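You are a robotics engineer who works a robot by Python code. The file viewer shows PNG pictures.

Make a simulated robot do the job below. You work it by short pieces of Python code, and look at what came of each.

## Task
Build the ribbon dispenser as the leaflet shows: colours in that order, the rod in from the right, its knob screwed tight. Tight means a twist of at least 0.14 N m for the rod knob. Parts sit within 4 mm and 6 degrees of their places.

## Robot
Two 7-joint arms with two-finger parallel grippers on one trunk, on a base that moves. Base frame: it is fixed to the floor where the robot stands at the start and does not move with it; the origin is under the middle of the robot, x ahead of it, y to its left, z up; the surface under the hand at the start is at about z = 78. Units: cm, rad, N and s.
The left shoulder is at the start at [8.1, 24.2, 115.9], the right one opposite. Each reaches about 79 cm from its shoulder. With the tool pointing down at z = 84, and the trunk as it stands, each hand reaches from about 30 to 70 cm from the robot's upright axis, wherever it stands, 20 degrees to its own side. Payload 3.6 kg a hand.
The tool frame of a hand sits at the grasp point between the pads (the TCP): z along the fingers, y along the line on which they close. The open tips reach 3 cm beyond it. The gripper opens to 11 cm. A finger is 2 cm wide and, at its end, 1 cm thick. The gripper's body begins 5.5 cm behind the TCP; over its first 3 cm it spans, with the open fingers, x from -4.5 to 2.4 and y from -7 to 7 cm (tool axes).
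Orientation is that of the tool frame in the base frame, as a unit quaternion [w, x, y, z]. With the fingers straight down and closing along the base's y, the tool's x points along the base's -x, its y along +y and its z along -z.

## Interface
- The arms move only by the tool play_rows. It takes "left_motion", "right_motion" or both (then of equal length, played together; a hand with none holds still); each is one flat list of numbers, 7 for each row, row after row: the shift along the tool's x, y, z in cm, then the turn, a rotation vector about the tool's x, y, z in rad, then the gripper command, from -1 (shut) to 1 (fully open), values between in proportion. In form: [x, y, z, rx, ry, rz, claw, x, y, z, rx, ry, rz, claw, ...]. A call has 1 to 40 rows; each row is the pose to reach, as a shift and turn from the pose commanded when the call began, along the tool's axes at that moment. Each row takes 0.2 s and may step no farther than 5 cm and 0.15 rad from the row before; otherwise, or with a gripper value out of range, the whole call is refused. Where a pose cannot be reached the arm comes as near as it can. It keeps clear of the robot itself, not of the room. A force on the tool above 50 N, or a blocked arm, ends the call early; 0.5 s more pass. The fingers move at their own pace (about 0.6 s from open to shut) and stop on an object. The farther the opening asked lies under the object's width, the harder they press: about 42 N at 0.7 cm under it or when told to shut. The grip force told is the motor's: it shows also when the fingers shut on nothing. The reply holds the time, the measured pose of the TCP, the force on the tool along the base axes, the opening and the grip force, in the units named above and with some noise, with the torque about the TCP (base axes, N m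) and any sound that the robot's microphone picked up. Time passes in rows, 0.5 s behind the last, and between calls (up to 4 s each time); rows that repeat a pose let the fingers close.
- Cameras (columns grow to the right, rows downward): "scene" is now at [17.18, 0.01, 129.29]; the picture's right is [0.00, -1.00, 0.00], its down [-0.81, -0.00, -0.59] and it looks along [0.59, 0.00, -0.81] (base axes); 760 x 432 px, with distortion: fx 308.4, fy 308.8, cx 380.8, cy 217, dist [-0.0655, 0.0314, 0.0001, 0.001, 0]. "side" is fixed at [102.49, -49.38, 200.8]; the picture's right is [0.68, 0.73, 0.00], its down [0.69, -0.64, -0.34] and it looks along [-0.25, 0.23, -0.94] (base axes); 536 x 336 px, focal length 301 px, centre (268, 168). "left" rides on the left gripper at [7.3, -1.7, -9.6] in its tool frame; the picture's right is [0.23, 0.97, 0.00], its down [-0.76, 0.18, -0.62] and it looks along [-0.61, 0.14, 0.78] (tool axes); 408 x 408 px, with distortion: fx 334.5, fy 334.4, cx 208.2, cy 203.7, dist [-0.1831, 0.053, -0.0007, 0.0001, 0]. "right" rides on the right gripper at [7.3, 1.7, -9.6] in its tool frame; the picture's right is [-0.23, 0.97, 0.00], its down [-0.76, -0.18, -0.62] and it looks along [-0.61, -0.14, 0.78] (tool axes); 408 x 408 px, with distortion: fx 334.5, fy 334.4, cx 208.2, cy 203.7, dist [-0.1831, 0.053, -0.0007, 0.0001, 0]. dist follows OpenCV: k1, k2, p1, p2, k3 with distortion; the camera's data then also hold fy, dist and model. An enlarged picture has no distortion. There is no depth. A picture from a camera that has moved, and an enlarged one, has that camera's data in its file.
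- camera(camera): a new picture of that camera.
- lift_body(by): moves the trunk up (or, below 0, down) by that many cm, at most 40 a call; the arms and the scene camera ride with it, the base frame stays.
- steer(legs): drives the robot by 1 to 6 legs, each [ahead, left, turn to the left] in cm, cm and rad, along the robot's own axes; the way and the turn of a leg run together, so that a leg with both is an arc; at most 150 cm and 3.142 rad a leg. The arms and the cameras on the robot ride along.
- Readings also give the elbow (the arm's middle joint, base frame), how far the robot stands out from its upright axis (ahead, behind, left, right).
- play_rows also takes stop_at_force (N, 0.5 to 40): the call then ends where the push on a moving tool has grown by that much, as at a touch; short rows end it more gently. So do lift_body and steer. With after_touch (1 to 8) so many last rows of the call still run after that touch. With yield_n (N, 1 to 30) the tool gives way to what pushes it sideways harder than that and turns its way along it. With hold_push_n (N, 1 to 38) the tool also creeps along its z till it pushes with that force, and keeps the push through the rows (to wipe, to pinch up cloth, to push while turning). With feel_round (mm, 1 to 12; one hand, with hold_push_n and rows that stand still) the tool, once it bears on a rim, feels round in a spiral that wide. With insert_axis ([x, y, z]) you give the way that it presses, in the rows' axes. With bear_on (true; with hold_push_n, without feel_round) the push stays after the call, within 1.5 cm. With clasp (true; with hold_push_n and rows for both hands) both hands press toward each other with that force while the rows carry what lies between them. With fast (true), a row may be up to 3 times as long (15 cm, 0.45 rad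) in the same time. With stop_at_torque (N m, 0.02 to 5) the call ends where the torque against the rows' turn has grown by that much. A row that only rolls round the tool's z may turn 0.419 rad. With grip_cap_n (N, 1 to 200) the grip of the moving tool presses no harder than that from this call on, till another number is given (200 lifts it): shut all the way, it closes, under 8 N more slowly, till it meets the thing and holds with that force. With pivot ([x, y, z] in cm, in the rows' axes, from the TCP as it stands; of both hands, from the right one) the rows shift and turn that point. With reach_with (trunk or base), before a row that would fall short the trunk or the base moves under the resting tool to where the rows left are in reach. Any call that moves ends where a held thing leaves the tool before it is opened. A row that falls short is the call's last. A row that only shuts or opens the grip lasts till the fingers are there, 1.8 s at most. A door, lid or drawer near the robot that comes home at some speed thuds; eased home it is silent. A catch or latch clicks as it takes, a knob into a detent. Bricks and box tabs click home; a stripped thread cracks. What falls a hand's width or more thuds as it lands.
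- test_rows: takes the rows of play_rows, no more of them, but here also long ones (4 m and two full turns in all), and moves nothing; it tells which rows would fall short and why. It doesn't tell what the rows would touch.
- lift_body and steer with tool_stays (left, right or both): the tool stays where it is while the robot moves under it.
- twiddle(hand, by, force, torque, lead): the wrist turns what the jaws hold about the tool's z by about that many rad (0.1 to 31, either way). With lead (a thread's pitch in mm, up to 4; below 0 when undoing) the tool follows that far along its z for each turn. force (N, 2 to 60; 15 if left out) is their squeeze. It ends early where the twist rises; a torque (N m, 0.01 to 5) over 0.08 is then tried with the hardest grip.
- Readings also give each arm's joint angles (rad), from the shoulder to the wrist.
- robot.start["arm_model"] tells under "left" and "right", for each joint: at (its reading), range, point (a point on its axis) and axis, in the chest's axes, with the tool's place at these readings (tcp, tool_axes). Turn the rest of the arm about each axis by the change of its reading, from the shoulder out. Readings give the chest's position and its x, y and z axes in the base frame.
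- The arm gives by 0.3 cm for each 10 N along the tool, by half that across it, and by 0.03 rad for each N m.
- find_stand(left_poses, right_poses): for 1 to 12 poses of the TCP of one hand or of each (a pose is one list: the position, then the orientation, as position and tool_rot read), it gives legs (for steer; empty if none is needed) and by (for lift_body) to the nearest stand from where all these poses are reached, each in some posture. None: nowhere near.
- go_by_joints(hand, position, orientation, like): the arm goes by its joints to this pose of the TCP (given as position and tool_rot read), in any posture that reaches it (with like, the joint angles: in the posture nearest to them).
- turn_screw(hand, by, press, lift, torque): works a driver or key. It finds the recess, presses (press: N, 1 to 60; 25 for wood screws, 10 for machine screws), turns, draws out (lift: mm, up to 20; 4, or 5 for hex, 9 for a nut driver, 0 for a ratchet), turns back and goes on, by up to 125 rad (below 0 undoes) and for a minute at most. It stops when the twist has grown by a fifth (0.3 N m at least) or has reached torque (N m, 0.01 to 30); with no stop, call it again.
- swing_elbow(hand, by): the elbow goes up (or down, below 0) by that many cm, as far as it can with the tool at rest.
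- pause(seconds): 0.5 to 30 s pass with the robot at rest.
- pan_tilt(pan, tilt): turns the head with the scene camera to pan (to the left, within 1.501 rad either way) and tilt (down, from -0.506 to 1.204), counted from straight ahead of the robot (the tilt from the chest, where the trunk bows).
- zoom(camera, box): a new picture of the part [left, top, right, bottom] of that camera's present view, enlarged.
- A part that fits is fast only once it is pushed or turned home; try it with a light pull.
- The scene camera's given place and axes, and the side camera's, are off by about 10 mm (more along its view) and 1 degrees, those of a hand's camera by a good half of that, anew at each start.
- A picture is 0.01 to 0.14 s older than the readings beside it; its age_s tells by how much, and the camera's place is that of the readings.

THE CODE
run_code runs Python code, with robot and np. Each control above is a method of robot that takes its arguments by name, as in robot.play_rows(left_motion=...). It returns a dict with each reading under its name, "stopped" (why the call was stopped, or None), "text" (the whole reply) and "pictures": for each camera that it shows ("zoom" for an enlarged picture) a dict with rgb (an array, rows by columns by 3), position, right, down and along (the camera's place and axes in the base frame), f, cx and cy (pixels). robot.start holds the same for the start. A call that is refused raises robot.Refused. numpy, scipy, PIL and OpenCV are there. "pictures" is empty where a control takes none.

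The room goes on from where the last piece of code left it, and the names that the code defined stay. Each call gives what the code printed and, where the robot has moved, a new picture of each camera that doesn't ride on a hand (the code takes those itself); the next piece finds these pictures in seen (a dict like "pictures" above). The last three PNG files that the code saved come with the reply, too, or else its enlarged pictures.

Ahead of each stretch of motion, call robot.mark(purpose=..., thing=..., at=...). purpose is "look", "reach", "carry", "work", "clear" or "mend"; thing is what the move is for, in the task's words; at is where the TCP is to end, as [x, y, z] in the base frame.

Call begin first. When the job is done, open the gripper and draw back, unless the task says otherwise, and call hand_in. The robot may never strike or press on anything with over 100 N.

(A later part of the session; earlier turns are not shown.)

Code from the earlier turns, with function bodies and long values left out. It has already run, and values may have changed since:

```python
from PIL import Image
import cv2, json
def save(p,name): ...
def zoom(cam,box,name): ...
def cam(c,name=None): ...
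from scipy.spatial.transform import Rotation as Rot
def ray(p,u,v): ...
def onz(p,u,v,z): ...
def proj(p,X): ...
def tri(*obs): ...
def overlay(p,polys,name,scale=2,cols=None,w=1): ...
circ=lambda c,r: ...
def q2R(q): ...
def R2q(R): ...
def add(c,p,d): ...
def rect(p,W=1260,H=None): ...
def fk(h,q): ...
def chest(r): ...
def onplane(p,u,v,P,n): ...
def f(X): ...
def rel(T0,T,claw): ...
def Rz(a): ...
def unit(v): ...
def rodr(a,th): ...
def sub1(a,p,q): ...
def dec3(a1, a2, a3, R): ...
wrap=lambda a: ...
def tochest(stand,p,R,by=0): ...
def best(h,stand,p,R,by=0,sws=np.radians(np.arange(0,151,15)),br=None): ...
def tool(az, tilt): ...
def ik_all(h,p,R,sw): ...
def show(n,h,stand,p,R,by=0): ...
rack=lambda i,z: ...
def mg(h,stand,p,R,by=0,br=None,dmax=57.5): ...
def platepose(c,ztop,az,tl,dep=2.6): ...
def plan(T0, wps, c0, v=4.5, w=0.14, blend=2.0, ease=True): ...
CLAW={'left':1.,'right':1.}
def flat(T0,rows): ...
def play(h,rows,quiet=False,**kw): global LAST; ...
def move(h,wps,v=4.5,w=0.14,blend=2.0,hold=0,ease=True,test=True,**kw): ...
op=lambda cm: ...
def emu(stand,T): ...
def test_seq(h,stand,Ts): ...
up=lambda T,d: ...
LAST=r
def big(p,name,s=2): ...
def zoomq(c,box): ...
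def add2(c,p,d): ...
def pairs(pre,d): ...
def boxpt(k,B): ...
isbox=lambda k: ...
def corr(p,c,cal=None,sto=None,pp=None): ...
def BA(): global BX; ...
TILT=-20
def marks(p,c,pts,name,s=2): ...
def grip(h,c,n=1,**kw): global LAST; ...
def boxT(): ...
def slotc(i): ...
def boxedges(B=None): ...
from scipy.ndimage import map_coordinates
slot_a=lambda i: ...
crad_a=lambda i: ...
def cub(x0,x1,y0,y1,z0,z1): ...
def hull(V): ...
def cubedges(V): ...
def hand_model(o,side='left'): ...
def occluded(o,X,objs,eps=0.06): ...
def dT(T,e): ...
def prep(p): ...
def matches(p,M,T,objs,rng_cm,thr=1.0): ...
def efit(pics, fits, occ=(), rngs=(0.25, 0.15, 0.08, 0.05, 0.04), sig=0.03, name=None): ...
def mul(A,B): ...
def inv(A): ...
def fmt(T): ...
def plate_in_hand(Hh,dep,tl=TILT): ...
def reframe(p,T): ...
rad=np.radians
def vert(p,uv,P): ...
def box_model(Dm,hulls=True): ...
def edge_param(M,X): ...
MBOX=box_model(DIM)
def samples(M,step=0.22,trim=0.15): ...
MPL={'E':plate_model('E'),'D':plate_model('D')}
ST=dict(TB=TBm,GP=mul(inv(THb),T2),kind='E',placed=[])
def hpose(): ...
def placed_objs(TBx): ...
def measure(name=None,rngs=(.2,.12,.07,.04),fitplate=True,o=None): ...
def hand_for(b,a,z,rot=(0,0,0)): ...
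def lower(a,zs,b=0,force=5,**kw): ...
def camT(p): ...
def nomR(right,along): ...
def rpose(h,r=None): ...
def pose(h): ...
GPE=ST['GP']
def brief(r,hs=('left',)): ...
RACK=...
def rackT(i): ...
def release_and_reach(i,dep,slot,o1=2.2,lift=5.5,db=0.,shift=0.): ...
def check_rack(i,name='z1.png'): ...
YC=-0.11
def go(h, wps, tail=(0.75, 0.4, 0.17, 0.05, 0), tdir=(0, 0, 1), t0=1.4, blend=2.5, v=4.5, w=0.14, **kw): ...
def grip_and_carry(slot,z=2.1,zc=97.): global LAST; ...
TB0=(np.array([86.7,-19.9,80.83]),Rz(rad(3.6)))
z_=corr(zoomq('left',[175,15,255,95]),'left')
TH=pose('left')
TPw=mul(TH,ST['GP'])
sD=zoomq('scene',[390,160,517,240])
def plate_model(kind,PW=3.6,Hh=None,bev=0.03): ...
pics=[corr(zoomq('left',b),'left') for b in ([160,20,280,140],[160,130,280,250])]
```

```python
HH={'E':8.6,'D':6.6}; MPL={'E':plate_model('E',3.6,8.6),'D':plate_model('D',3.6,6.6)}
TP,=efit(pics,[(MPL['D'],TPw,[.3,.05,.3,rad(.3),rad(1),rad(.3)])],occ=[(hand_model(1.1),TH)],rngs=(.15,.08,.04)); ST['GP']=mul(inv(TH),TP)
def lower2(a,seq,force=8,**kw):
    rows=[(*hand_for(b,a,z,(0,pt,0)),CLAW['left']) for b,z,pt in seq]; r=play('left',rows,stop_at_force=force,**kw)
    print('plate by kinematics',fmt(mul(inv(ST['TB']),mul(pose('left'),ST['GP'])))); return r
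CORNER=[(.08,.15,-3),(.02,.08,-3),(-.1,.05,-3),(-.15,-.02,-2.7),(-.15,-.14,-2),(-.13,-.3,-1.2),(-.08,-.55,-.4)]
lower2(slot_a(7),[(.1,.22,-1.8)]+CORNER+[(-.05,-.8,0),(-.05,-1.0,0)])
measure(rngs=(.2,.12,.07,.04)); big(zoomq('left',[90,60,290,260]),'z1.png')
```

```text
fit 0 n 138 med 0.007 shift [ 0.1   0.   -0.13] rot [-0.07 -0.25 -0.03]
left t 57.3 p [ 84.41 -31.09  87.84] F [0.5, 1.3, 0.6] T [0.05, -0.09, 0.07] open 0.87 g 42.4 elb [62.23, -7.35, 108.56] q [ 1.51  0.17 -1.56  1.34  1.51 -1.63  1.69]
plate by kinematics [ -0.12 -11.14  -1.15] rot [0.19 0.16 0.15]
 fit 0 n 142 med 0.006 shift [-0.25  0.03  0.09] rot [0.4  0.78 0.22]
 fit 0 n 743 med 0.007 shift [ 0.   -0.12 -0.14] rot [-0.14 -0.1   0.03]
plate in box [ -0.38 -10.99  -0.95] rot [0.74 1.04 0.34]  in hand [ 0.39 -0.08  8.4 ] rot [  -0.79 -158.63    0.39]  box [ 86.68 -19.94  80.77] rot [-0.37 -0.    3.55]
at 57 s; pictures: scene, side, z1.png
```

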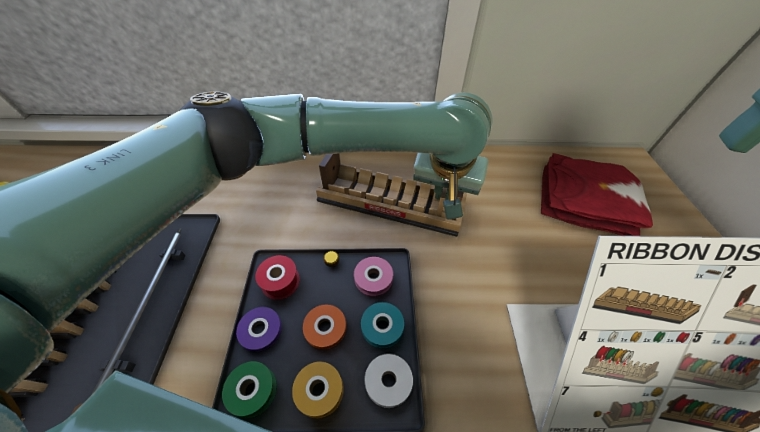

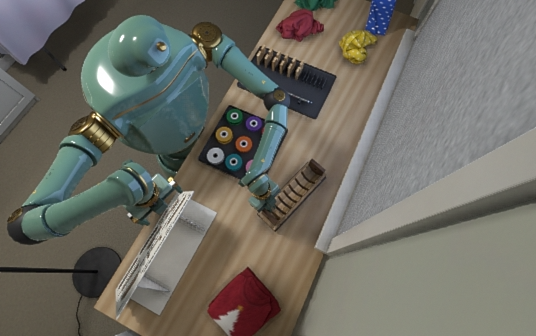

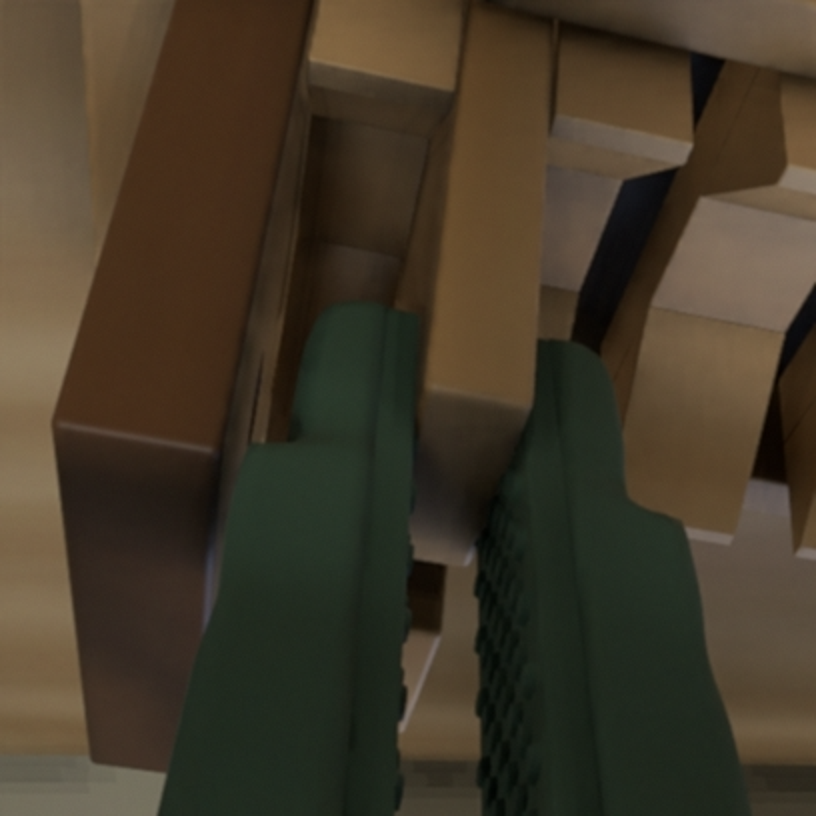

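```python
def release_and_reach(i,dep,slot,o1=1.8,lift=5.5,db=-1.9,shift=0.):
    kind='D'; T=pose('left'); oc=op(2.5)
    GPn=mul(plate_in_hand(HH[kind],dep),(np.array([-db,0,0.]),np.eye(3))); GPn=(GPn[0]+[0,YC,0],GPn[1]); G=mul(rackT(i),inv(GPn))
    robot.mark(purpose='clear',thing='divider',at=list(T[0]+[0,0,lift]))
    T1=(T[0]+ST['TB'][1][:,1]*shift,T[1])
    play('left',[(T1[0],T1[1],op(o1))]*(2 if shift else 1)); ST['placed'].append((ST['kind'],slot))
    robot.mark(purpose='reach',thing='divider',at=list(G[0]))
    T=pose('left'); zc=94.; mid=np.array([64.,4.,zc]) if i<6 else np.array([56.,7.,zc])
    go('left',[(T[0]+[0,0,lift*.55],T[1],op(o1)),(T[0]+[0,0,lift],T[1],op(o1)),(mid,tool(147,TILT),oc),(G[0]+[0,0,5.5],G[1],oc),(G[0],G[1],oc)],t0=2.2,tail=(1.2,.5,.15,0))
    ST['kind']=kind; ST['GP']=GPn; ST['i']=i
    TP=check_rack(i); d_=TP[0]-rackT(i)[0]
    for k in range(i,9): RACK[k]=RACK[k]+0.5*d_
release_and_reach(3,1.9,7,o1=1.45,shift=.1)
big(zoomq('scene',[390,160,517,240]),'z2.png',1)
```

```text
left t 57.8 p [ 84.43 -30.94  87.92] F [0.8, -0.3, 0.9] T [0.0, 0.0, 0.0] open 1.49 g 0.0 elb [62.05, -7.15, 108.83] q [ 1.51  0.17 -1.55  1.34  1.52 -1.63  1.68]
left t 62.8 p [45.49 26.71 85.59] F [-0.2, -0.8, 0.2] T [-0.01, 0.0, 0.05] open 2.48 g 0.1 elb [22.66, 17.45, 117.07] q [ 1.44  1.89 -1.8   1.5   2.48 -1.35 -1.52]
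 fit 0 n 230 med 0.007 shift [-0.13 -0.14 -0.1 ] rot [-0.38  0.45 -0.03]
plate in hand [-0.07 -0.61  7.95] rot [  -0.63 -159.44   -0.92] top centre [-1.86 -0.55  3.17]
at 63 s; pictures: scene, side, z1.png, z2.png
```

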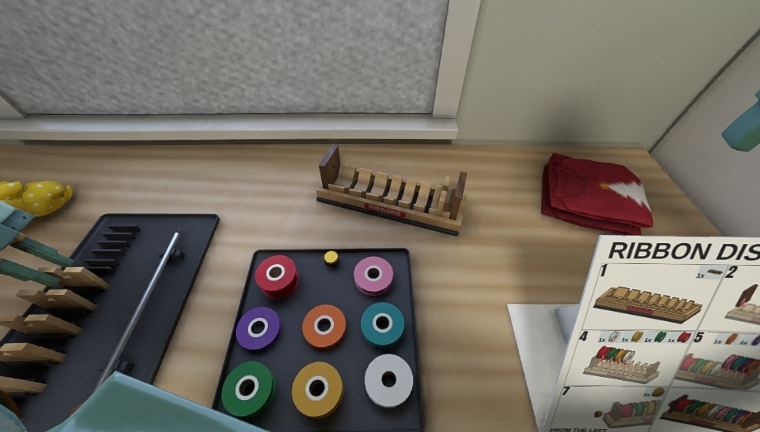

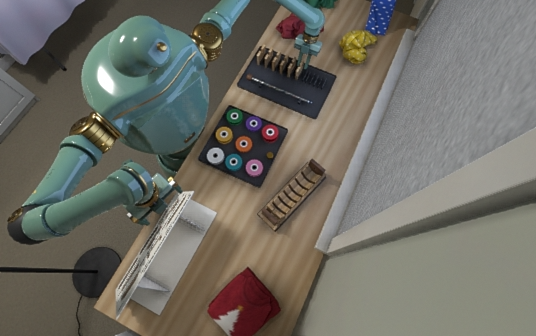

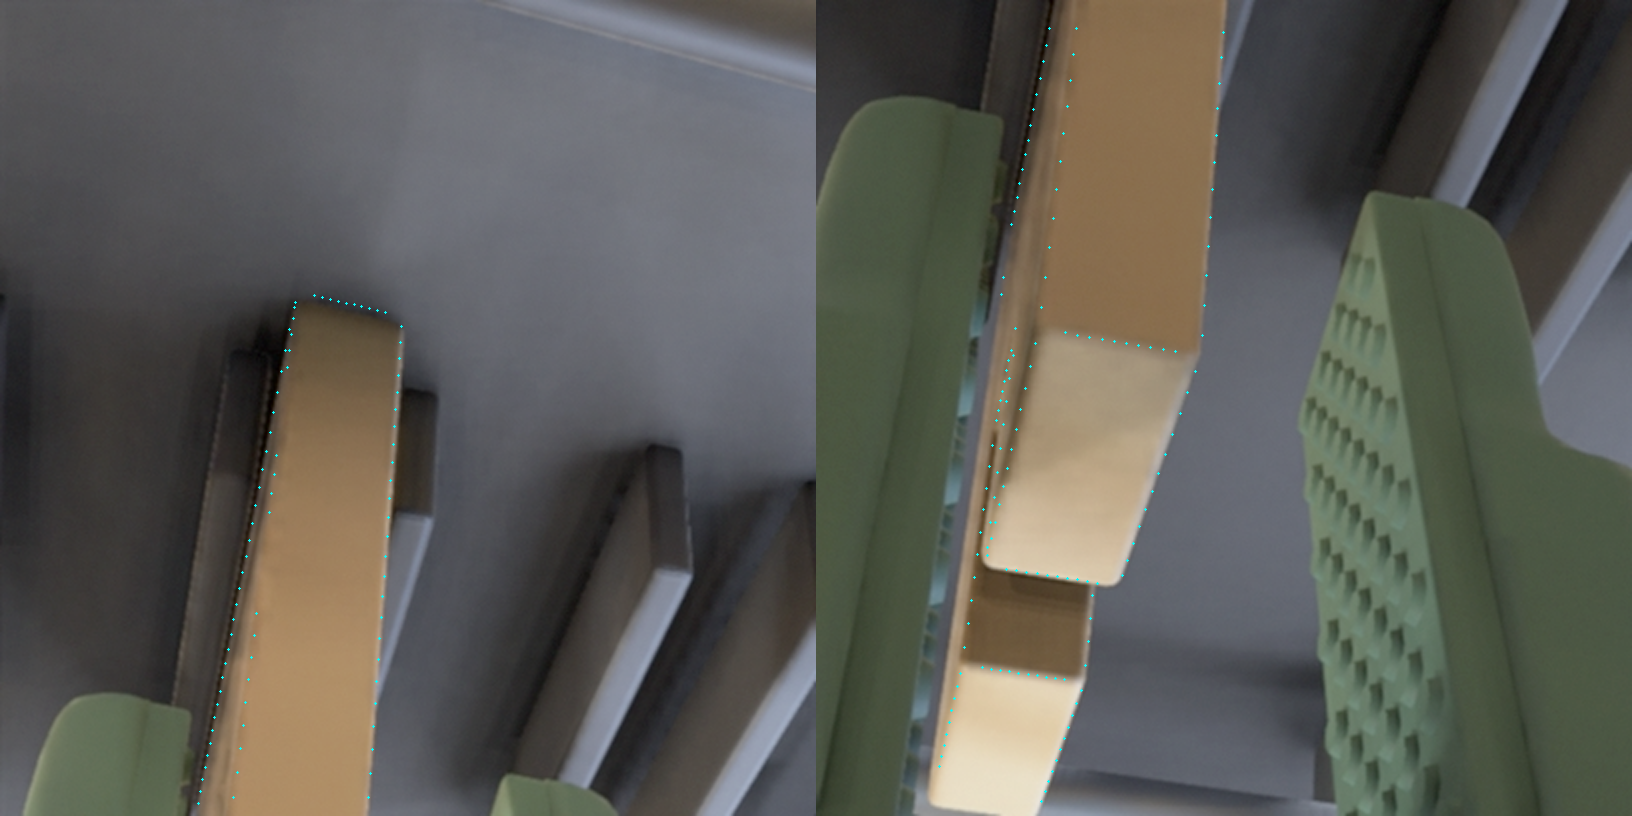

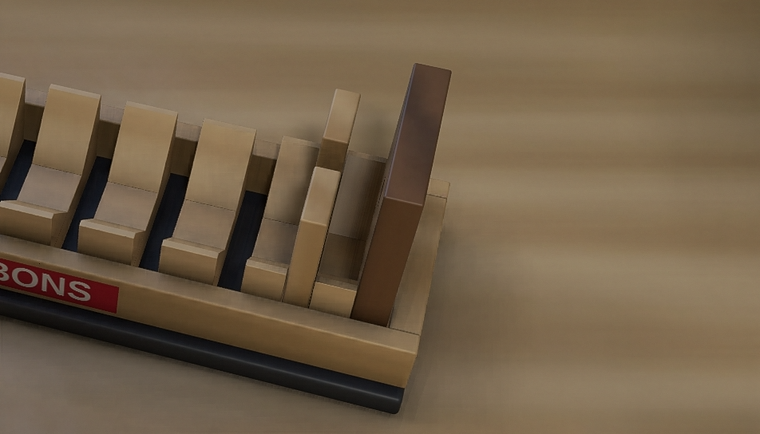

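```python
CMD={}; COV={}
def cmd_reset(h,s=1):
    CMD[h]=pose(h); COV[h]=np.diag([.12**2]*3+[rad(.3)**2]*3)*s
def skew(a): return np.array([[0,-a[2],a[1]],[a[2],0,-a[0]],[-a[1],a[0],0]])
def cmd_update(h,D,stopped,r):
    C=CMD[h]; C2=mul(C,D); F=np.eye(6); F[:3,3:]=-skew(C2[0]-C[0]); P=F@COV[h]@F.T+np.diag([.02**2]*3+[rad(.02)**2]*3)
    if stopped: P=P+np.diag([3.**2]*3+[rad(.25 if stopped==1 else 30)**2]*3)
    M=pose(h); f_=np.linalg.norm(r[h+'_ft_force']); Rn=np.diag([(.13+.03*max(0,f_-1.5))**2]*3+[rad(.3+.2*max(0,f_-1.5))**2]*3)
    e=np.r_[M[0]-C2[0],Rot.from_matrix(M[1]@C2[1].T).as_rotvec()]
    if not stopped and (np.linalg.norm(e[:3])>1.5 or np.linalg.norm(e[3:])>rad(3)): print('  !! off command',e[:3],np.degrees(e[3:]))
    K=P@np.linalg.inv(P+Rn); x=K@e; COV[h]=(np.eye(6)-K)@P; CMD[h]=(C2[0]+x[:3],Rot.from_rotvec(x[3:]).as_matrix()@C2[1])
def play(h,rows,quiet=False,ref='meas',**kw):
    global LAST
    T0=pose(h) if ref=='meas' else CMD[h]; Ts=T0; stp=0
    while rows:
        ch,rows=rows[:40],rows[40:]
        r=robot.play_rows(**{h+'_motion':flat(T0,ch)},**kw); LAST=r; CLAW[h]=ch[-1][2]; T0=ch[-1][:2]
        if r['stopped']:
            import re
            m=re.search(r'row (\d+)',r['stopped']); k=int(m.group(1))-1 if m else len(ch)-1; k=min(k,len(ch)-1); T0=ch[k][:2]; CLAW[h]=ch[k][2]
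            stp=1 if Rot.from_matrix(ch[k][1]@ch[max(k-1,0)][1].T).magnitude()<rad(.3) else 2
            break
    if any(k in kw for k in ('yield_n','hold_push_n')): stp=2
    cmd_update(h,mul(inv(Ts),T0),stp,r)
    if not quiet: brief(r,(h,))
    return r
def go(h,wps,tail=(0.75,0.4,0.17,0.05,0),tdir=(0,0,1),t0=1.4,blend=2.5,v=4.5,w=0.14,**kw):
    p,R,c=wps[-1]; tdir=np.array(tdir,float); T0=CMD[h]
    rows=plan(T0,wps[:-1]+[(p+tdir*t0,R,c)],CLAW[h],v,w,blend)+[(p+tdir*x,R,c) for x in tail]
    tx=robot.test_rows(**{h+'_motion':flat(T0,rows if len(rows)<=40 else rows[1::2])})['text']
    if 'every row' not in tx: raise RuntimeError(tx)
    return play(h,rows,ref='cmd',**kw)
def grip(h,c,shift=(0,0,0),pre=False,**kw):
    T=CMD[h]; p=T[0]+T[1]@np.array(shift,float); return play(h,([(p,T[1],CLAW[h])] if pre else [])+[(p,T[1],c)],ref='cmd',**kw)
def grip_and_carry(slot,z=2.05,zc=96.5):
    kind='D'; th='divider'
    dy=mul(ST['GP'],(np.array([-1.9,0,HH[kind]-1.]),np.eye(3)))[0][1]-YC
    robot.mark(purpose='reach',thing=th,at=list(pose('left')[0]))
    r=grip('left',-1,(0,dy,0),pre=abs(dy)>.15)
    g=ST['GP']; ang=np.arctan2(g[1][0,2],g[1][2,2]); Rn=GPE[1]@Rot.from_rotvec([0,wrap(ang-np.arctan2(GPE[1][0,2],GPE[1][2,2])),0]).as_matrix()
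    ST['GP']=(np.array([g[0][0],YC,g[0][2]]),Rn)
    if r['left_opening']<0.7: raise RuntimeError('empty grip')
    T=pose('left'); pics=[corr(zoomq('left',b),'left') for b in ([140,0,290,150],[140,110,280,250])]
    TP,=efit(pics,[(MPL[kind],mul(T,ST['GP']),[.25,.05,.25,rad(.3),rad(1),rad(.3)])],occ=[(hand_model(1.1),T)],rngs=(.3,.2,.12,.07,.04)); ST['GP']=mul(inv(T),TP)
    ST['TB']=TB0; H=hand_for(0,slot_a(slot),z); i=ST['i']; T=CMD['left']
    robot.mark(purpose='carry',thing=th,at=list(hand_for(0,slot_a(slot),-2.1)[0]))
    mid=np.array([64.,6.,zc]) if i<6 else np.array([56.,8.,zc])
    go('left',[(T[0]+[0,0,3],T[1],-1),(T[0]+[0,0,8],T[1],-1),(mid,tool(147,TILT),-1),(H[0]+[0,0,5.5],H[1],-1),(H[0],H[1],-1)])
    return measure('z1.png',rngs=(.35,.25,.15,.08,.05,.04))
def release_and_reach(i,dep,slot,o1=1.8,lift=5.5,db=-1.9,shift=0.):
    kind='D'; T=CMD['left']; oc=op(2.7)
    GPn=mul(plate_in_hand(HH[kind],dep),(np.array([-db,0,0.]),np.eye(3))); GPn=(GPn[0]+[0,YC,0],GPn[1]); G=mul(rackT(i),inv(GPn))
    robot.mark(purpose='clear',thing='divider',at=list(T[0]+[0,0,lift]))
    grip('left',op(o1),(0,shift,0)); ST['placed'].append((ST['kind'],slot))
    robot.mark(purpose='reach',thing='divider',at=list(G[0]))
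    T=CMD['left']; zc=94.; mid=np.array([64.,4.,zc]) if i<6 else np.array([56.,7.,zc])
    go('left',[(T[0]+[0,0,lift*.55],T[1],op(o1)),(T[0]+[0,0,lift],T[1],op(o1)),(mid,tool(147,TILT),oc),(G[0]+[0,0,5.5],G[1],oc),(G[0],G[1],oc)],t0=2.6,tail=(1.6,.7,.2,0))
    ST['kind']=kind; ST['GP']=GPn; ST['i']=i
    TP=check_rack(i); d_=TP[0]-rackT(i)[0]
    for k in range(i,9): RACK[k]=RACK[k]+0.5*d_
def measure(name=None,rngs=(.2,.12,.07,.04),fitplate=True,o=None):
    TH=pose('left'); zs=[zoomq('left',b) for b in ([140,0,290,150],[258,0,408,150],[20,0,170,150],[140,110,280,250])]
    pics=[corr(p,'left') for p in zs]; kind=ST['kind']; hm=(hand_model(o or 1.1),TH)
    TP=mul(TH,ST['GP']); oc=[hm]+placed_objs(ST['TB'])
    if fitplate: TP,=efit([pics[0],pics[3]],[(MPL[kind],TP,[.2,.05,.2,rad(.3),rad(1),rad(.3)])],occ=[hm],rngs=(.12,.07,.04))
    TBm,=efit(pics[:3],[(MBOX,ST['TB'],[.2,.2,.2,rad(.25),rad(.25),rad(.25)])],occ=oc+[(MPL[kind],TP)],rngs=rngs)
    if name:
        oth=placed_objs(TBm)[-1]
        Ts=efit([pics[0],pics[3],pics[2]][:2],[(MBOX,TBm,[1e-4]*6),(MPL[kind],TP,[1e-4]*6)],occ=oc,rngs=(.04,),name=name)
        Tl,=efit([pics[0],pics[2],corr(zoomq('left',[20,110,170,260]),'left')],[(oth[0],oth[1],[.05,.05,.5,rad(1),rad(.5),rad(.5)])],occ=[hm,(MBOX,TBm),(MPL[kind],TP)],rngs=(.4,.2,.1,.05)); print('last placed',fmt(mul(inv(TBm),Tl)))
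    ST['TB']=TBm; ST['GP']=mul(inv(TH),TP); Tpb=mul(inv(TBm),TP); print('plate in box',fmt(Tpb),' in hand',fmt(ST['GP']),' box',fmt(TBm)); return Tpb
cmd_reset('left'); cmd_reset('right')
grip_and_carry(6); print(slot_a(6))
```

```text
left t 63.5 p [45.15 26.59 85.64] F [-0.4, -0.7, 0.3] T [-0.02, 0.0, -0.01] open 0.89 g 42.0 elb [22.08, 17.49, 117.23] q [ 1.44  1.9  -1.8   1.51  2.48 -1.35 -1.52]
 fit 0 n 144 med 0.009 shift [-0.02 -0.    0.01] rot [-0.15  0.27  0.05]
left t 68.6 p [ 84.41 -28.32  90.26] F [0.8, -0.2, -0.4] T [0.0, 0.01, -0.02] open 0.89 g 41.9 elb [61.59, -4.62, 108.44] q [ 1.49  0.25 -1.46  1.44  1.52 -1.72  1.69]
 fit 0 n 147 med 0.007 shift [-0.26 -0.04 -0.06] rot [ 0.02  1.7  -0.25]
 fit 0 n 1016 med 0.010 shift [ 0.06 -0.01 -0.01] rot [-0.19  0.1  -0.18]
 fit 0 n 411 med 0.012 shift [0. 0. 0.] rot [-0.  0.  0.]
 fit 1 n 147 med 0.007 shift [ 0. -0. -0.] rot [ 0.  0. -0.]
 fit 0 n 391 med 0.011 shift [-0.41  0.    0.15] rot [-0.31  2.15  0.23]
last placed [ -0.41 -11.    -1.95] rot [-0.31  2.15  0.23]
plate in box [-0.18 -8.34  1.92] rot [ 0.33  1.63 -0.25]  in hand [ 0.21 -0.15  7.9 ] rot [  -0.03 -157.47   -0.33]  box [ 86.76 -19.91  80.82] rot [-0.19  0.09  3.42]
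-8.400000000000006
at 69 s; pictures: scene, side, z1.png
```

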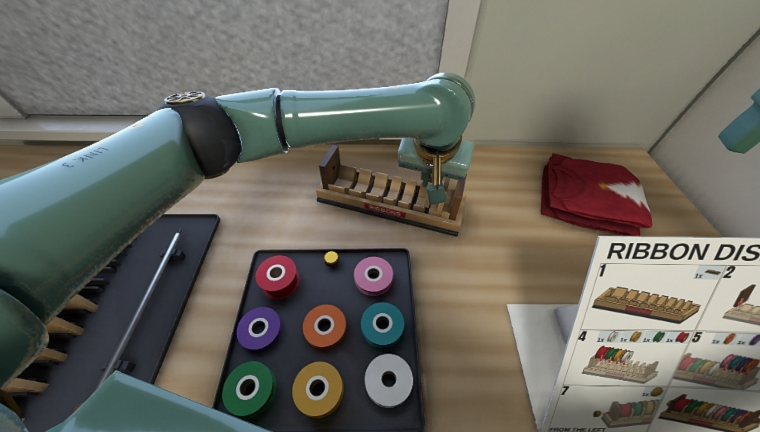

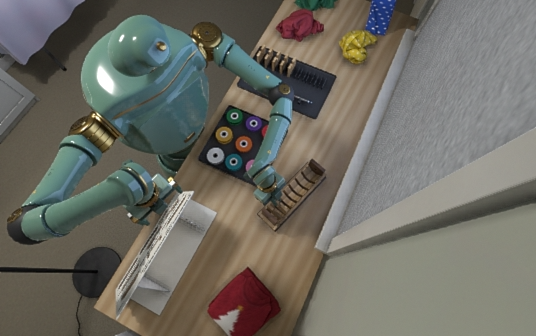

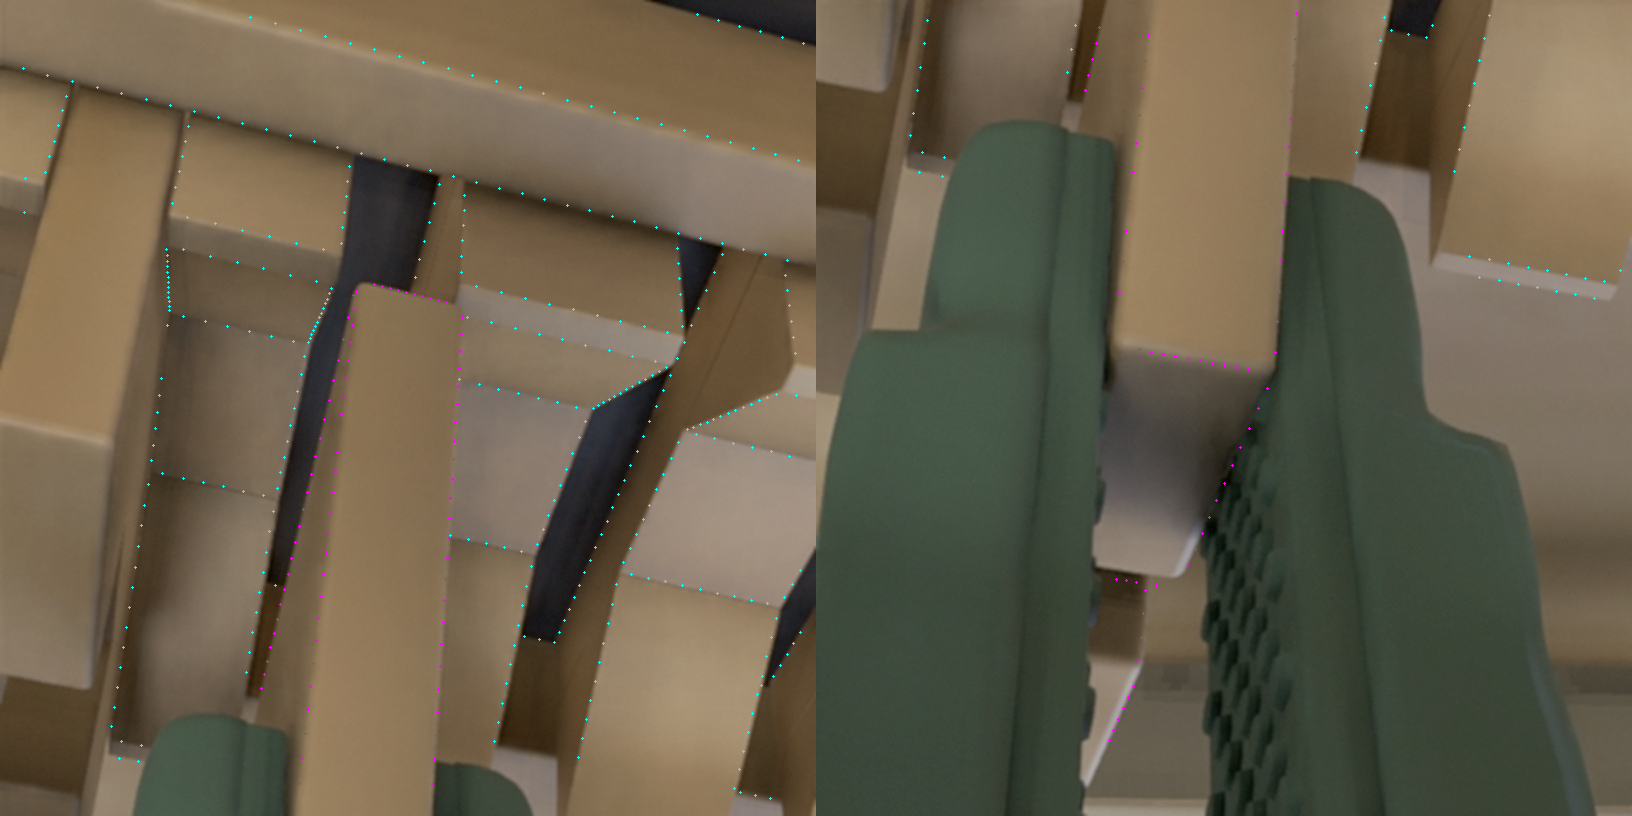

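```python
def draw(p,objs,name,occ=(),s=2):
    im=cv2.resize((255*(p['rgb']/255.)**.7).astype(np.uint8),None,fx=s,fy=s,interpolation=cv2.INTER_CUBIC)
    for k,(M,T) in enumerate(objs):
        X,_=samples(M); W=X@T[1].T+T[0]; W=W[((W-p['position'])@p['along'])>1]; W=W[~occluded(np.array(p['position']),W,list(objs)+list(occ))]
        if len(W):
            for u,v in (proj(p,W)+.5)*s:
                if abs(u)<1e4 and abs(v)<1e4: cv2.circle(im,(int(u),int(v)),1,[(0,255,255),(255,0,255),(0,255,0)][k%3],-1)
    Image.fromarray(im).save(name)
TH=pose('left'); z_=corr(zoomq('left',[10,0,250,240]),'left')
draw(z_,placed_objs(ST['TB']),'z1.png',occ=[(MBOX,ST['TB']),(hand_model(1.1),TH)])
big(zoomq('side',[250,185,300,235]),'z2.png')
```

```text
at 69 s; pictures: z1.png, z2.png
```

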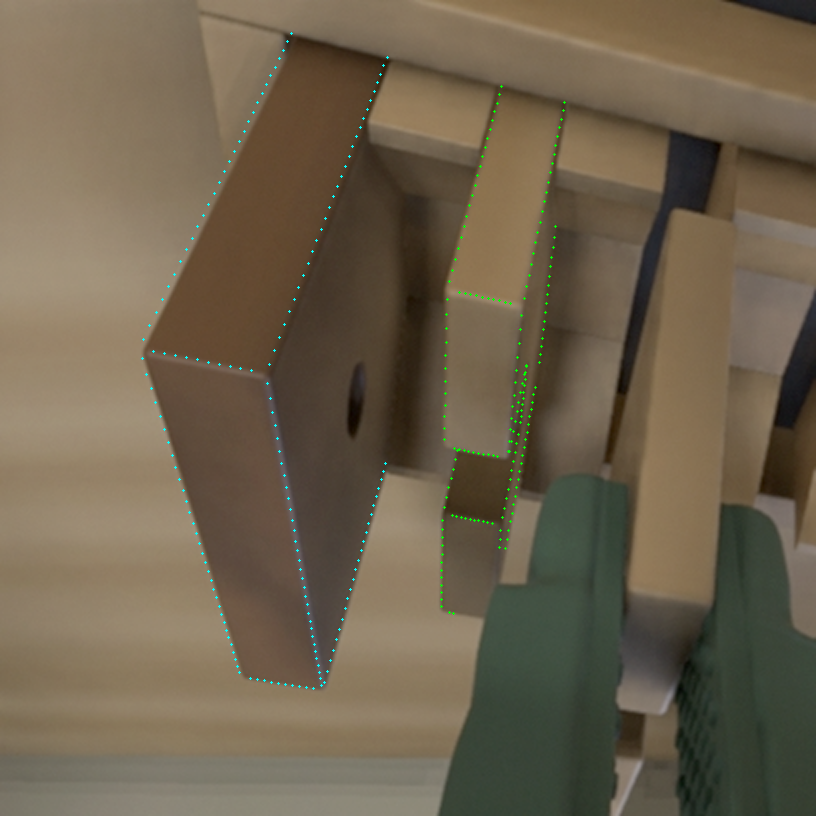

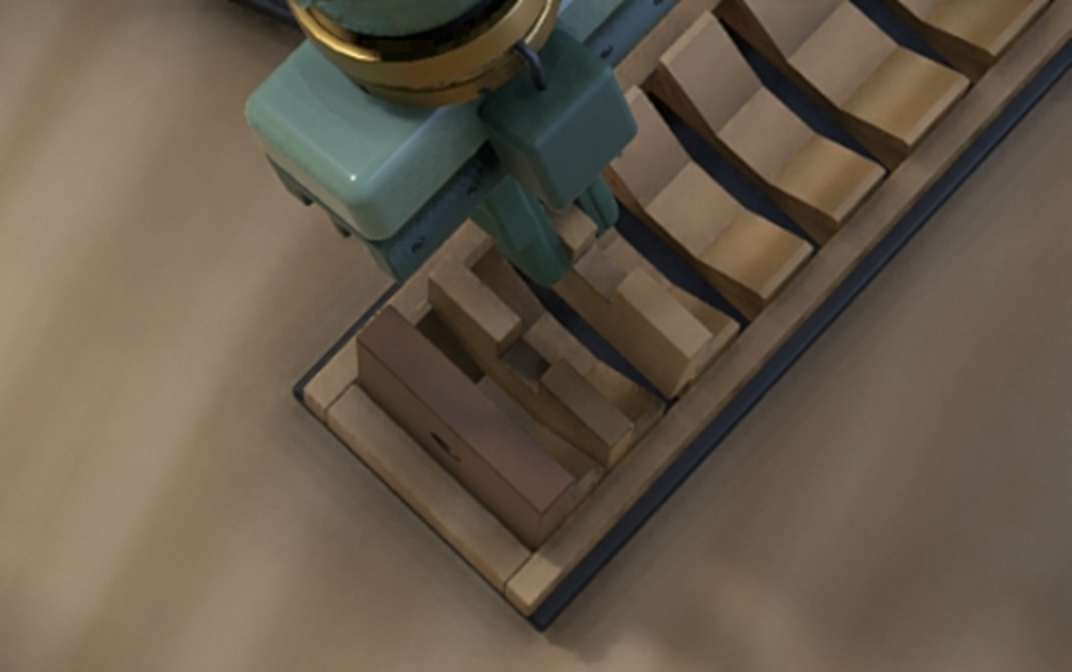

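```python
def escore(pics,M,T,occ,vis=None):
    X,D=samples(M); W=X@T[1].T+T[0]; Dw=D@T[1].T; tot=0; vv=[]
    for k,p in enumerate(pics):
        if '_gx' not in p:
            g=cv2.GaussianBlur(prep(p),(0,0),0.8); p['_gx']=cv2.Sobel(g,cv2.CV_32F,1,0,ksize=3)/8; p['_gy']=cv2.Sobel(g,cv2.CV_32F,0,1,ksize=3)/8
        v=vis[k] if vis is not None else ~occluded(np.array(p['position']),W,[(M,T)]+list(occ)); vv.append(v)
        uv=proj(p,W[v]); tg=proj(p,W[v]+.05*Dw[v])-uv; tg/=np.linalg.norm(tg,axis=1)[:,None]
        G=[map_coordinates(p['_gx'][:,:,c],[uv[:,1],uv[:,0]],order=1)*-tg[:,1]+map_coordinates(p['_gy'][:,:,c],[uv[:,1],uv[:,0]],order=1)*tg[:,0] for c in range(3)]
        tot+=np.minimum(np.linalg.norm(G,axis=0),5).sum()
    return tot,vv
def fit_held(pics,kind,TP,occ,pitches=np.arange(-2,5.1,.5),piv=(-2.4,0,5.6),dd=np.arange(-.2,.21,.05),verbose=False):
    M=MPL[kind]; _,vis=escore(pics,M,TP,occ); piv=np.array(piv); out=[]
    for pt in pitches:
        Rr=Rot.from_rotvec([0,rad(pt),0]).as_matrix(); b=max(((escore(pics,M,mul(TP,(piv-Rr@piv+[x,0,z],Rr)),occ,vis)[0],x,z) for x in dd for z in dd)); out.append((b[0],pt,b[1],b[2]))
    if verbose: print(np.array(out))
    s,pt,x,z=max(out); Rr=Rot.from_rotvec([0,rad(pt),0]).as_matrix(); print(' search pitch',pt,'dx,dz',round(x,2),round(z,2))
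    return efit(pics,[(M,mul(TP,(piv-Rr@piv+[x,0,z],Rr)),[.05,.05,.05,rad(.3),rad(.4),rad(.3)])],occ=occ,rngs=(.05,.035))[0]
pics=[corr(zoomq('left',b),'left') for b in ([140,0,290,150],[140,130,280,270])]; hm=(hand_model(.95),TH)
TP=fit_held(pics,'D',mul(TH,ST['GP']),[hm],pitches=np.arange(-3,3.1,.5),verbose=True); print(fmt(mul(inv(ST['TB']),TP)))
draw(pics[1],[(MPL['D'],TP)],'z1.png'); draw(pics[0],[(MPL['D'],TP)],'z2.png')
```

```text
[[566.38  -3.    -0.15  -0.1 ]
 [577.92  -2.5   -0.15  -0.05]
 [587.25  -2.    -0.1   -0.05]
 [587.92  -1.5   -0.05  -0.1 ]
 [589.07  -1.    -0.05  -0.  ]
 [609.42  -0.5   -0.    -0.  ]
 [620.11   0.     0.05  -0.05]
 [625.46   0.5    0.05  -0.05]
 [618.34   1.     0.1   -0.05]
 [593.97   1.5    0.15  -0.1 ]
 [559.72   2.     0.05  -0.05]
 [559.86   2.5    0.1    0.15]
 [549.77   3.     0.15   0.15]]
 search pitch 0.5 dx,dz 0.05 -0.05
 fit 0 n 127 med 0.007 shift [0.03 0.   0.01] rot [-0.07 -0.16 -0.01]
[-0.16 -8.33  1.85] rot [ 0.26  1.97 -0.25]
at 69 s; pictures: z1.png, z2.png
```

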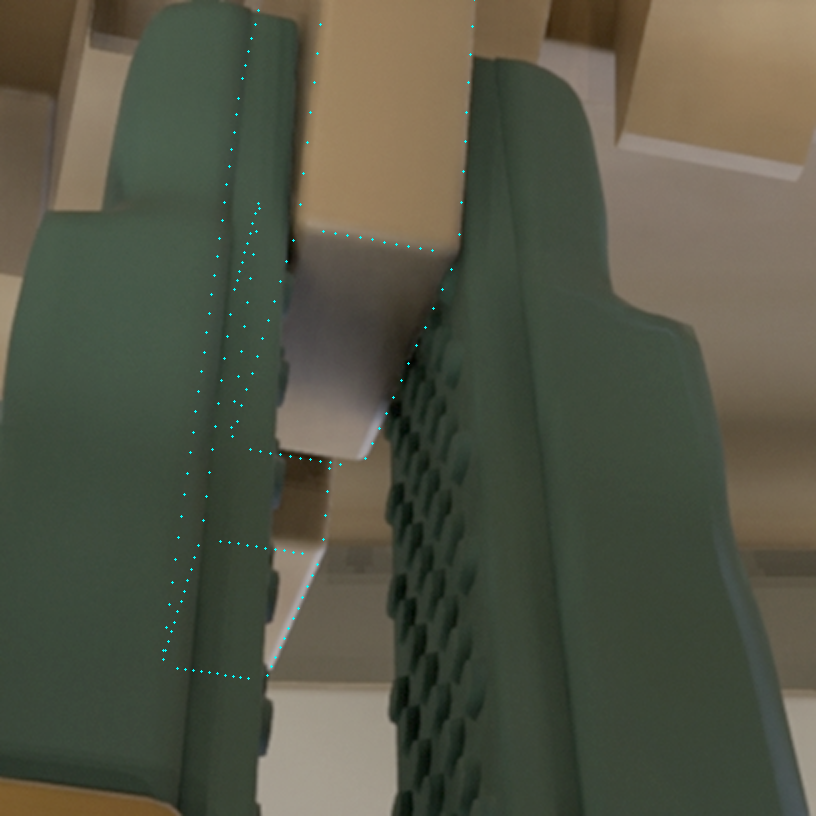

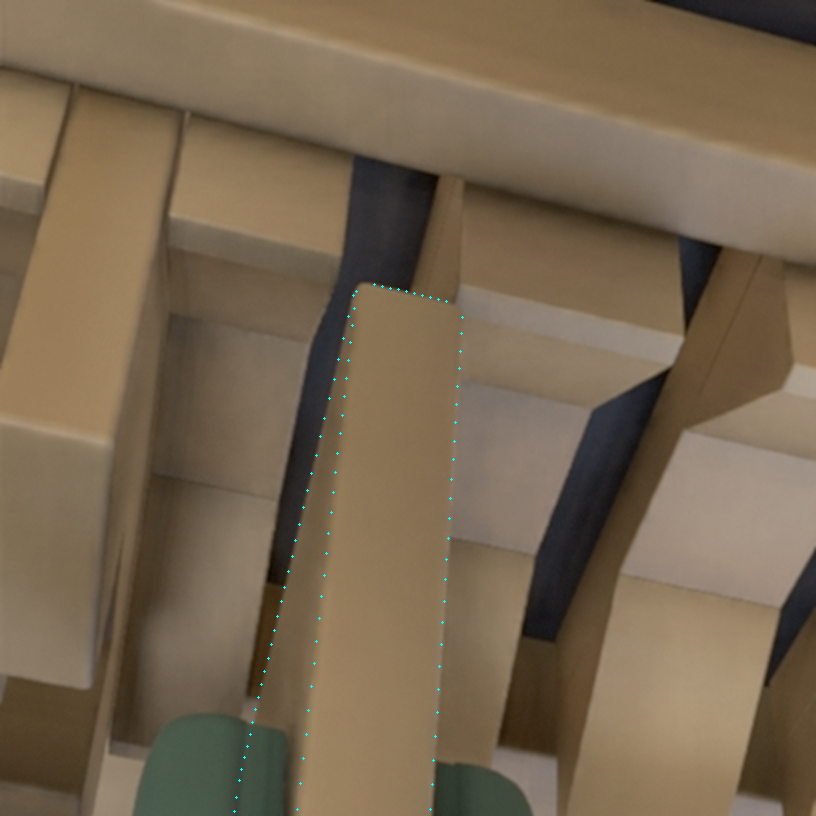

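```python
ST['GP']=mul(inv(TH),TP)
def measure(name='z1.png',rngs=(.2,.12,.07,.04),fitplate=True,search=False):
    TH=pose('left'); zs=[zoomq('left',b) for b in ([140,0,290,150],[258,0,408,150],[20,0,170,150],[140,130,280,270])]
    pics=[corr(p,'left') for p in zs]; kind=ST['kind']; hm=(hand_model(.95),TH)
    TP=mul(TH,ST['GP']); oc=[hm]+placed_objs(ST['TB'])
    if search: TP=fit_held([pics[0],pics[3]],kind,TP,[hm],pitches=np.arange(-1,4.1,.5),dd=np.arange(-.1,.11,.05))
    elif fitplate: TP,=efit([pics[0],pics[3]],[(MPL[kind],TP,[.03,.05,.03,rad(.3),rad(.3),rad(.3)])],occ=[hm],rngs=(.06,.04))
    TBm,=efit(pics[:3],[(MBOX,ST['TB'],[.2,.2,.2,rad(.25),rad(.25),rad(.25)])],occ=oc+[(MPL[kind],TP)],rngs=rngs)
    if name: draw(corr(zoomq('left',[40,0,320,280]),'left'),[(MBOX,TBm),(MPL[kind],TP)]+placed_objs(TBm),name,occ=[hm])
    ST['TB']=TBm; ST['GP']=mul(inv(TH),TP); Tpb=mul(inv(TBm),TP); print('plate in box',fmt(Tpb),' in hand',fmt(ST['GP']),' box',fmt(TBm)); return Tpb
lower2(slot_a(6),[(0,1.95,0),(.06,1.95,-2),(.08,1.9,-3),(.08,1.85,-3)])
measure()
```

```text
left t 69.8 p [ 84.09 -28.45  89.92] F [0.4, 0.2, -1.5] T [0.0, 0.02, 0.02] open 0.89 g 42.1 elb [61.38, -3.91, 108.28] q [ 1.48  0.28 -1.49  1.52  1.41 -1.7   1.76]
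plate by kinematics [ 0.01 -8.36  1.85] rot [ 0.17 -2.93  0.28]
 fit 0 n 124 med 0.008 shift [-0.    0.    0.01] rot [ 0.01 -0.02 -0.02]
 fit 0 n 964 med 0.010 shift [-0.03  0.02  0.06] rot [-0.07  0.03  0.09]
plate in box [ 0.03 -8.38  1.78] rot [ 0.24 -2.98  0.16]  in hand [ 0.21 -0.15  7.96] rot [  -0.   -157.16   -0.43]  box [ 86.72 -19.89  80.88] rot [-0.26  0.12  3.51]
at 70 s; pictures: scene, side, z1.png
```

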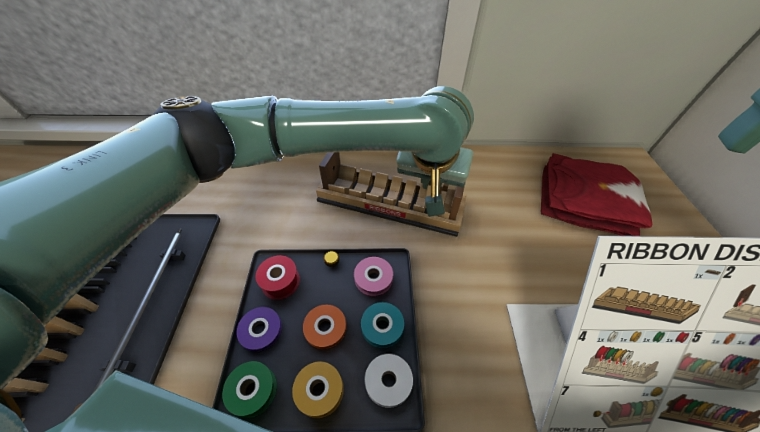

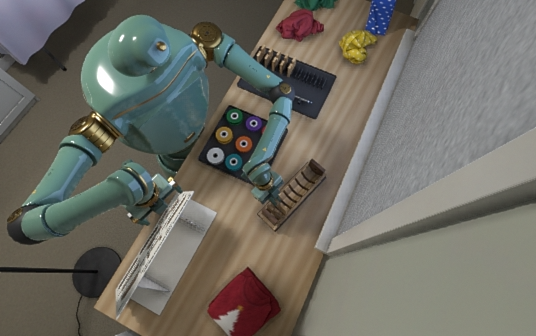

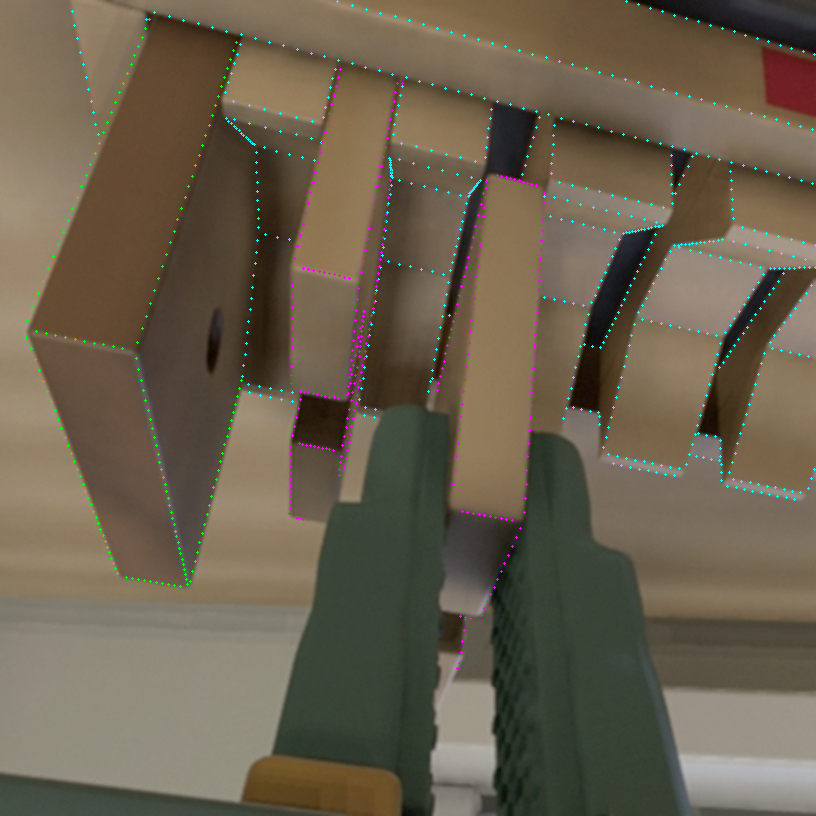

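```python
DOWN=[(.08,1.7,-3),(.08,1.55,-3),(.08,1.35,-3),(.08,1.05,-3),(.08,.65,-3),(.08,.33,-3)]+CORNER+[(-.04,-.9,0),(-.03,-1.3,0),(-.03,-1.7,0),(-.03,-1.95,0),(-.03,-2.1,0),(-.03,-2.22,0)]
lower2(slot_a(6),DOWN)
measure(fitplate=False)
```

```text
left t 73.8 p [ 84.16 -28.36  86.31] F [-2.3, 0.3, 5.1] T [0.04, 0.06, 0.0] open 0.89 g 41.5 elb [60.8, -4.73, 105.89] q [ 1.42  0.26 -1.49  1.43  1.38 -1.62  1.68]
plate by kinematics [-0.14 -8.57 -1.98] rot [-0.42 -0.1   0.19]
 fit 0 n 544 med 0.007 shift [-0.02 -0.12 -0.07] rot [-0.01  0.07  0.01]
plate in box [-0.12 -8.45 -1.91] rot [-0.42 -0.17  0.18]  in hand [ 0.21 -0.15  7.96] rot [  -0.   -157.16   -0.43]  box [ 86.71 -20.01  80.82] rot [-0.27  0.19  3.52]
at 74 s; pictures: scene, side, z1.png
```

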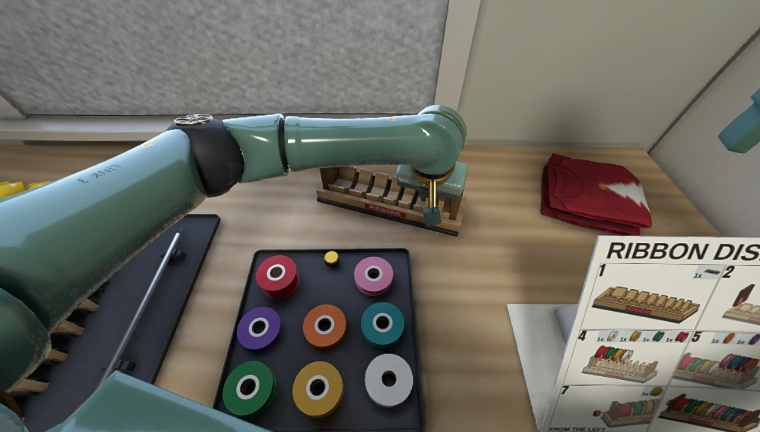

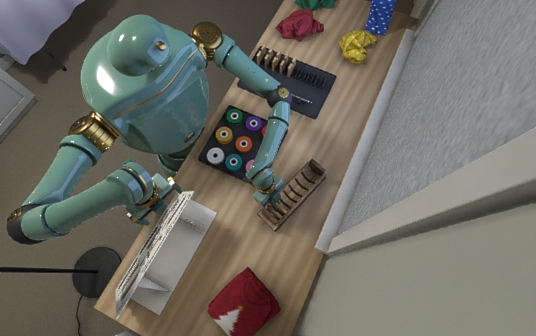

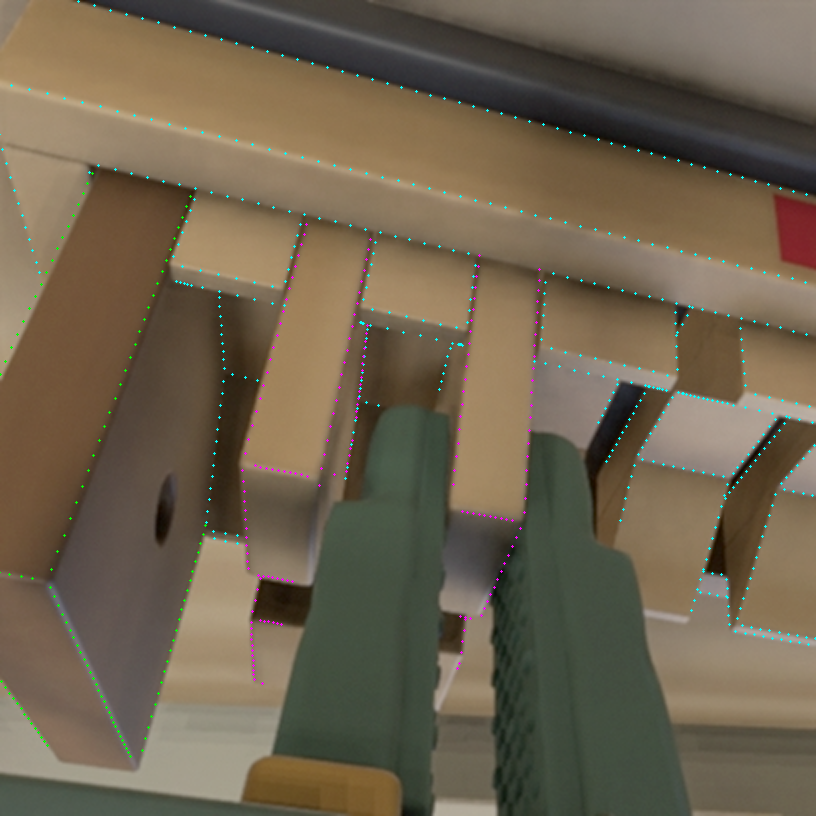

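```python
release_and_reach(4,2.2,6,o1=1.5,shift=.05)
```

```text
left t 75.2 p [ 84.16 -28.28  86.19] F [1.1, 0.2, 2.1] T [-0.07, 0.01, 0.02] open 1.51 g 0.0 elb [61.08, -4.61, 105.81] q [ 1.41  0.26 -1.49  1.42  1.38 -1.62  1.68]
left t 80.1 p [41.38 25.22 85.5 ] F [0.4, -1.2, 0.3] T [0.04, -0.03, 0.02] open 2.6 g 0.0 elb [19.28, 16.21, 118.25] q [ 1.45  2.   -1.86  1.61  2.44 -1.31 -1.55]
 fit 0 n 253 med 0.009 shift [-0.09 -0.1  -0.11] rot [-0.58  0.09 -0.17]
plate in hand [-0.23 -0.24  7.86] rot [   0.15 -159.76   -0.6 ] top centre [-2.   -0.2   3.08]
at 80 s; pictures: scene, side, z1.png
```

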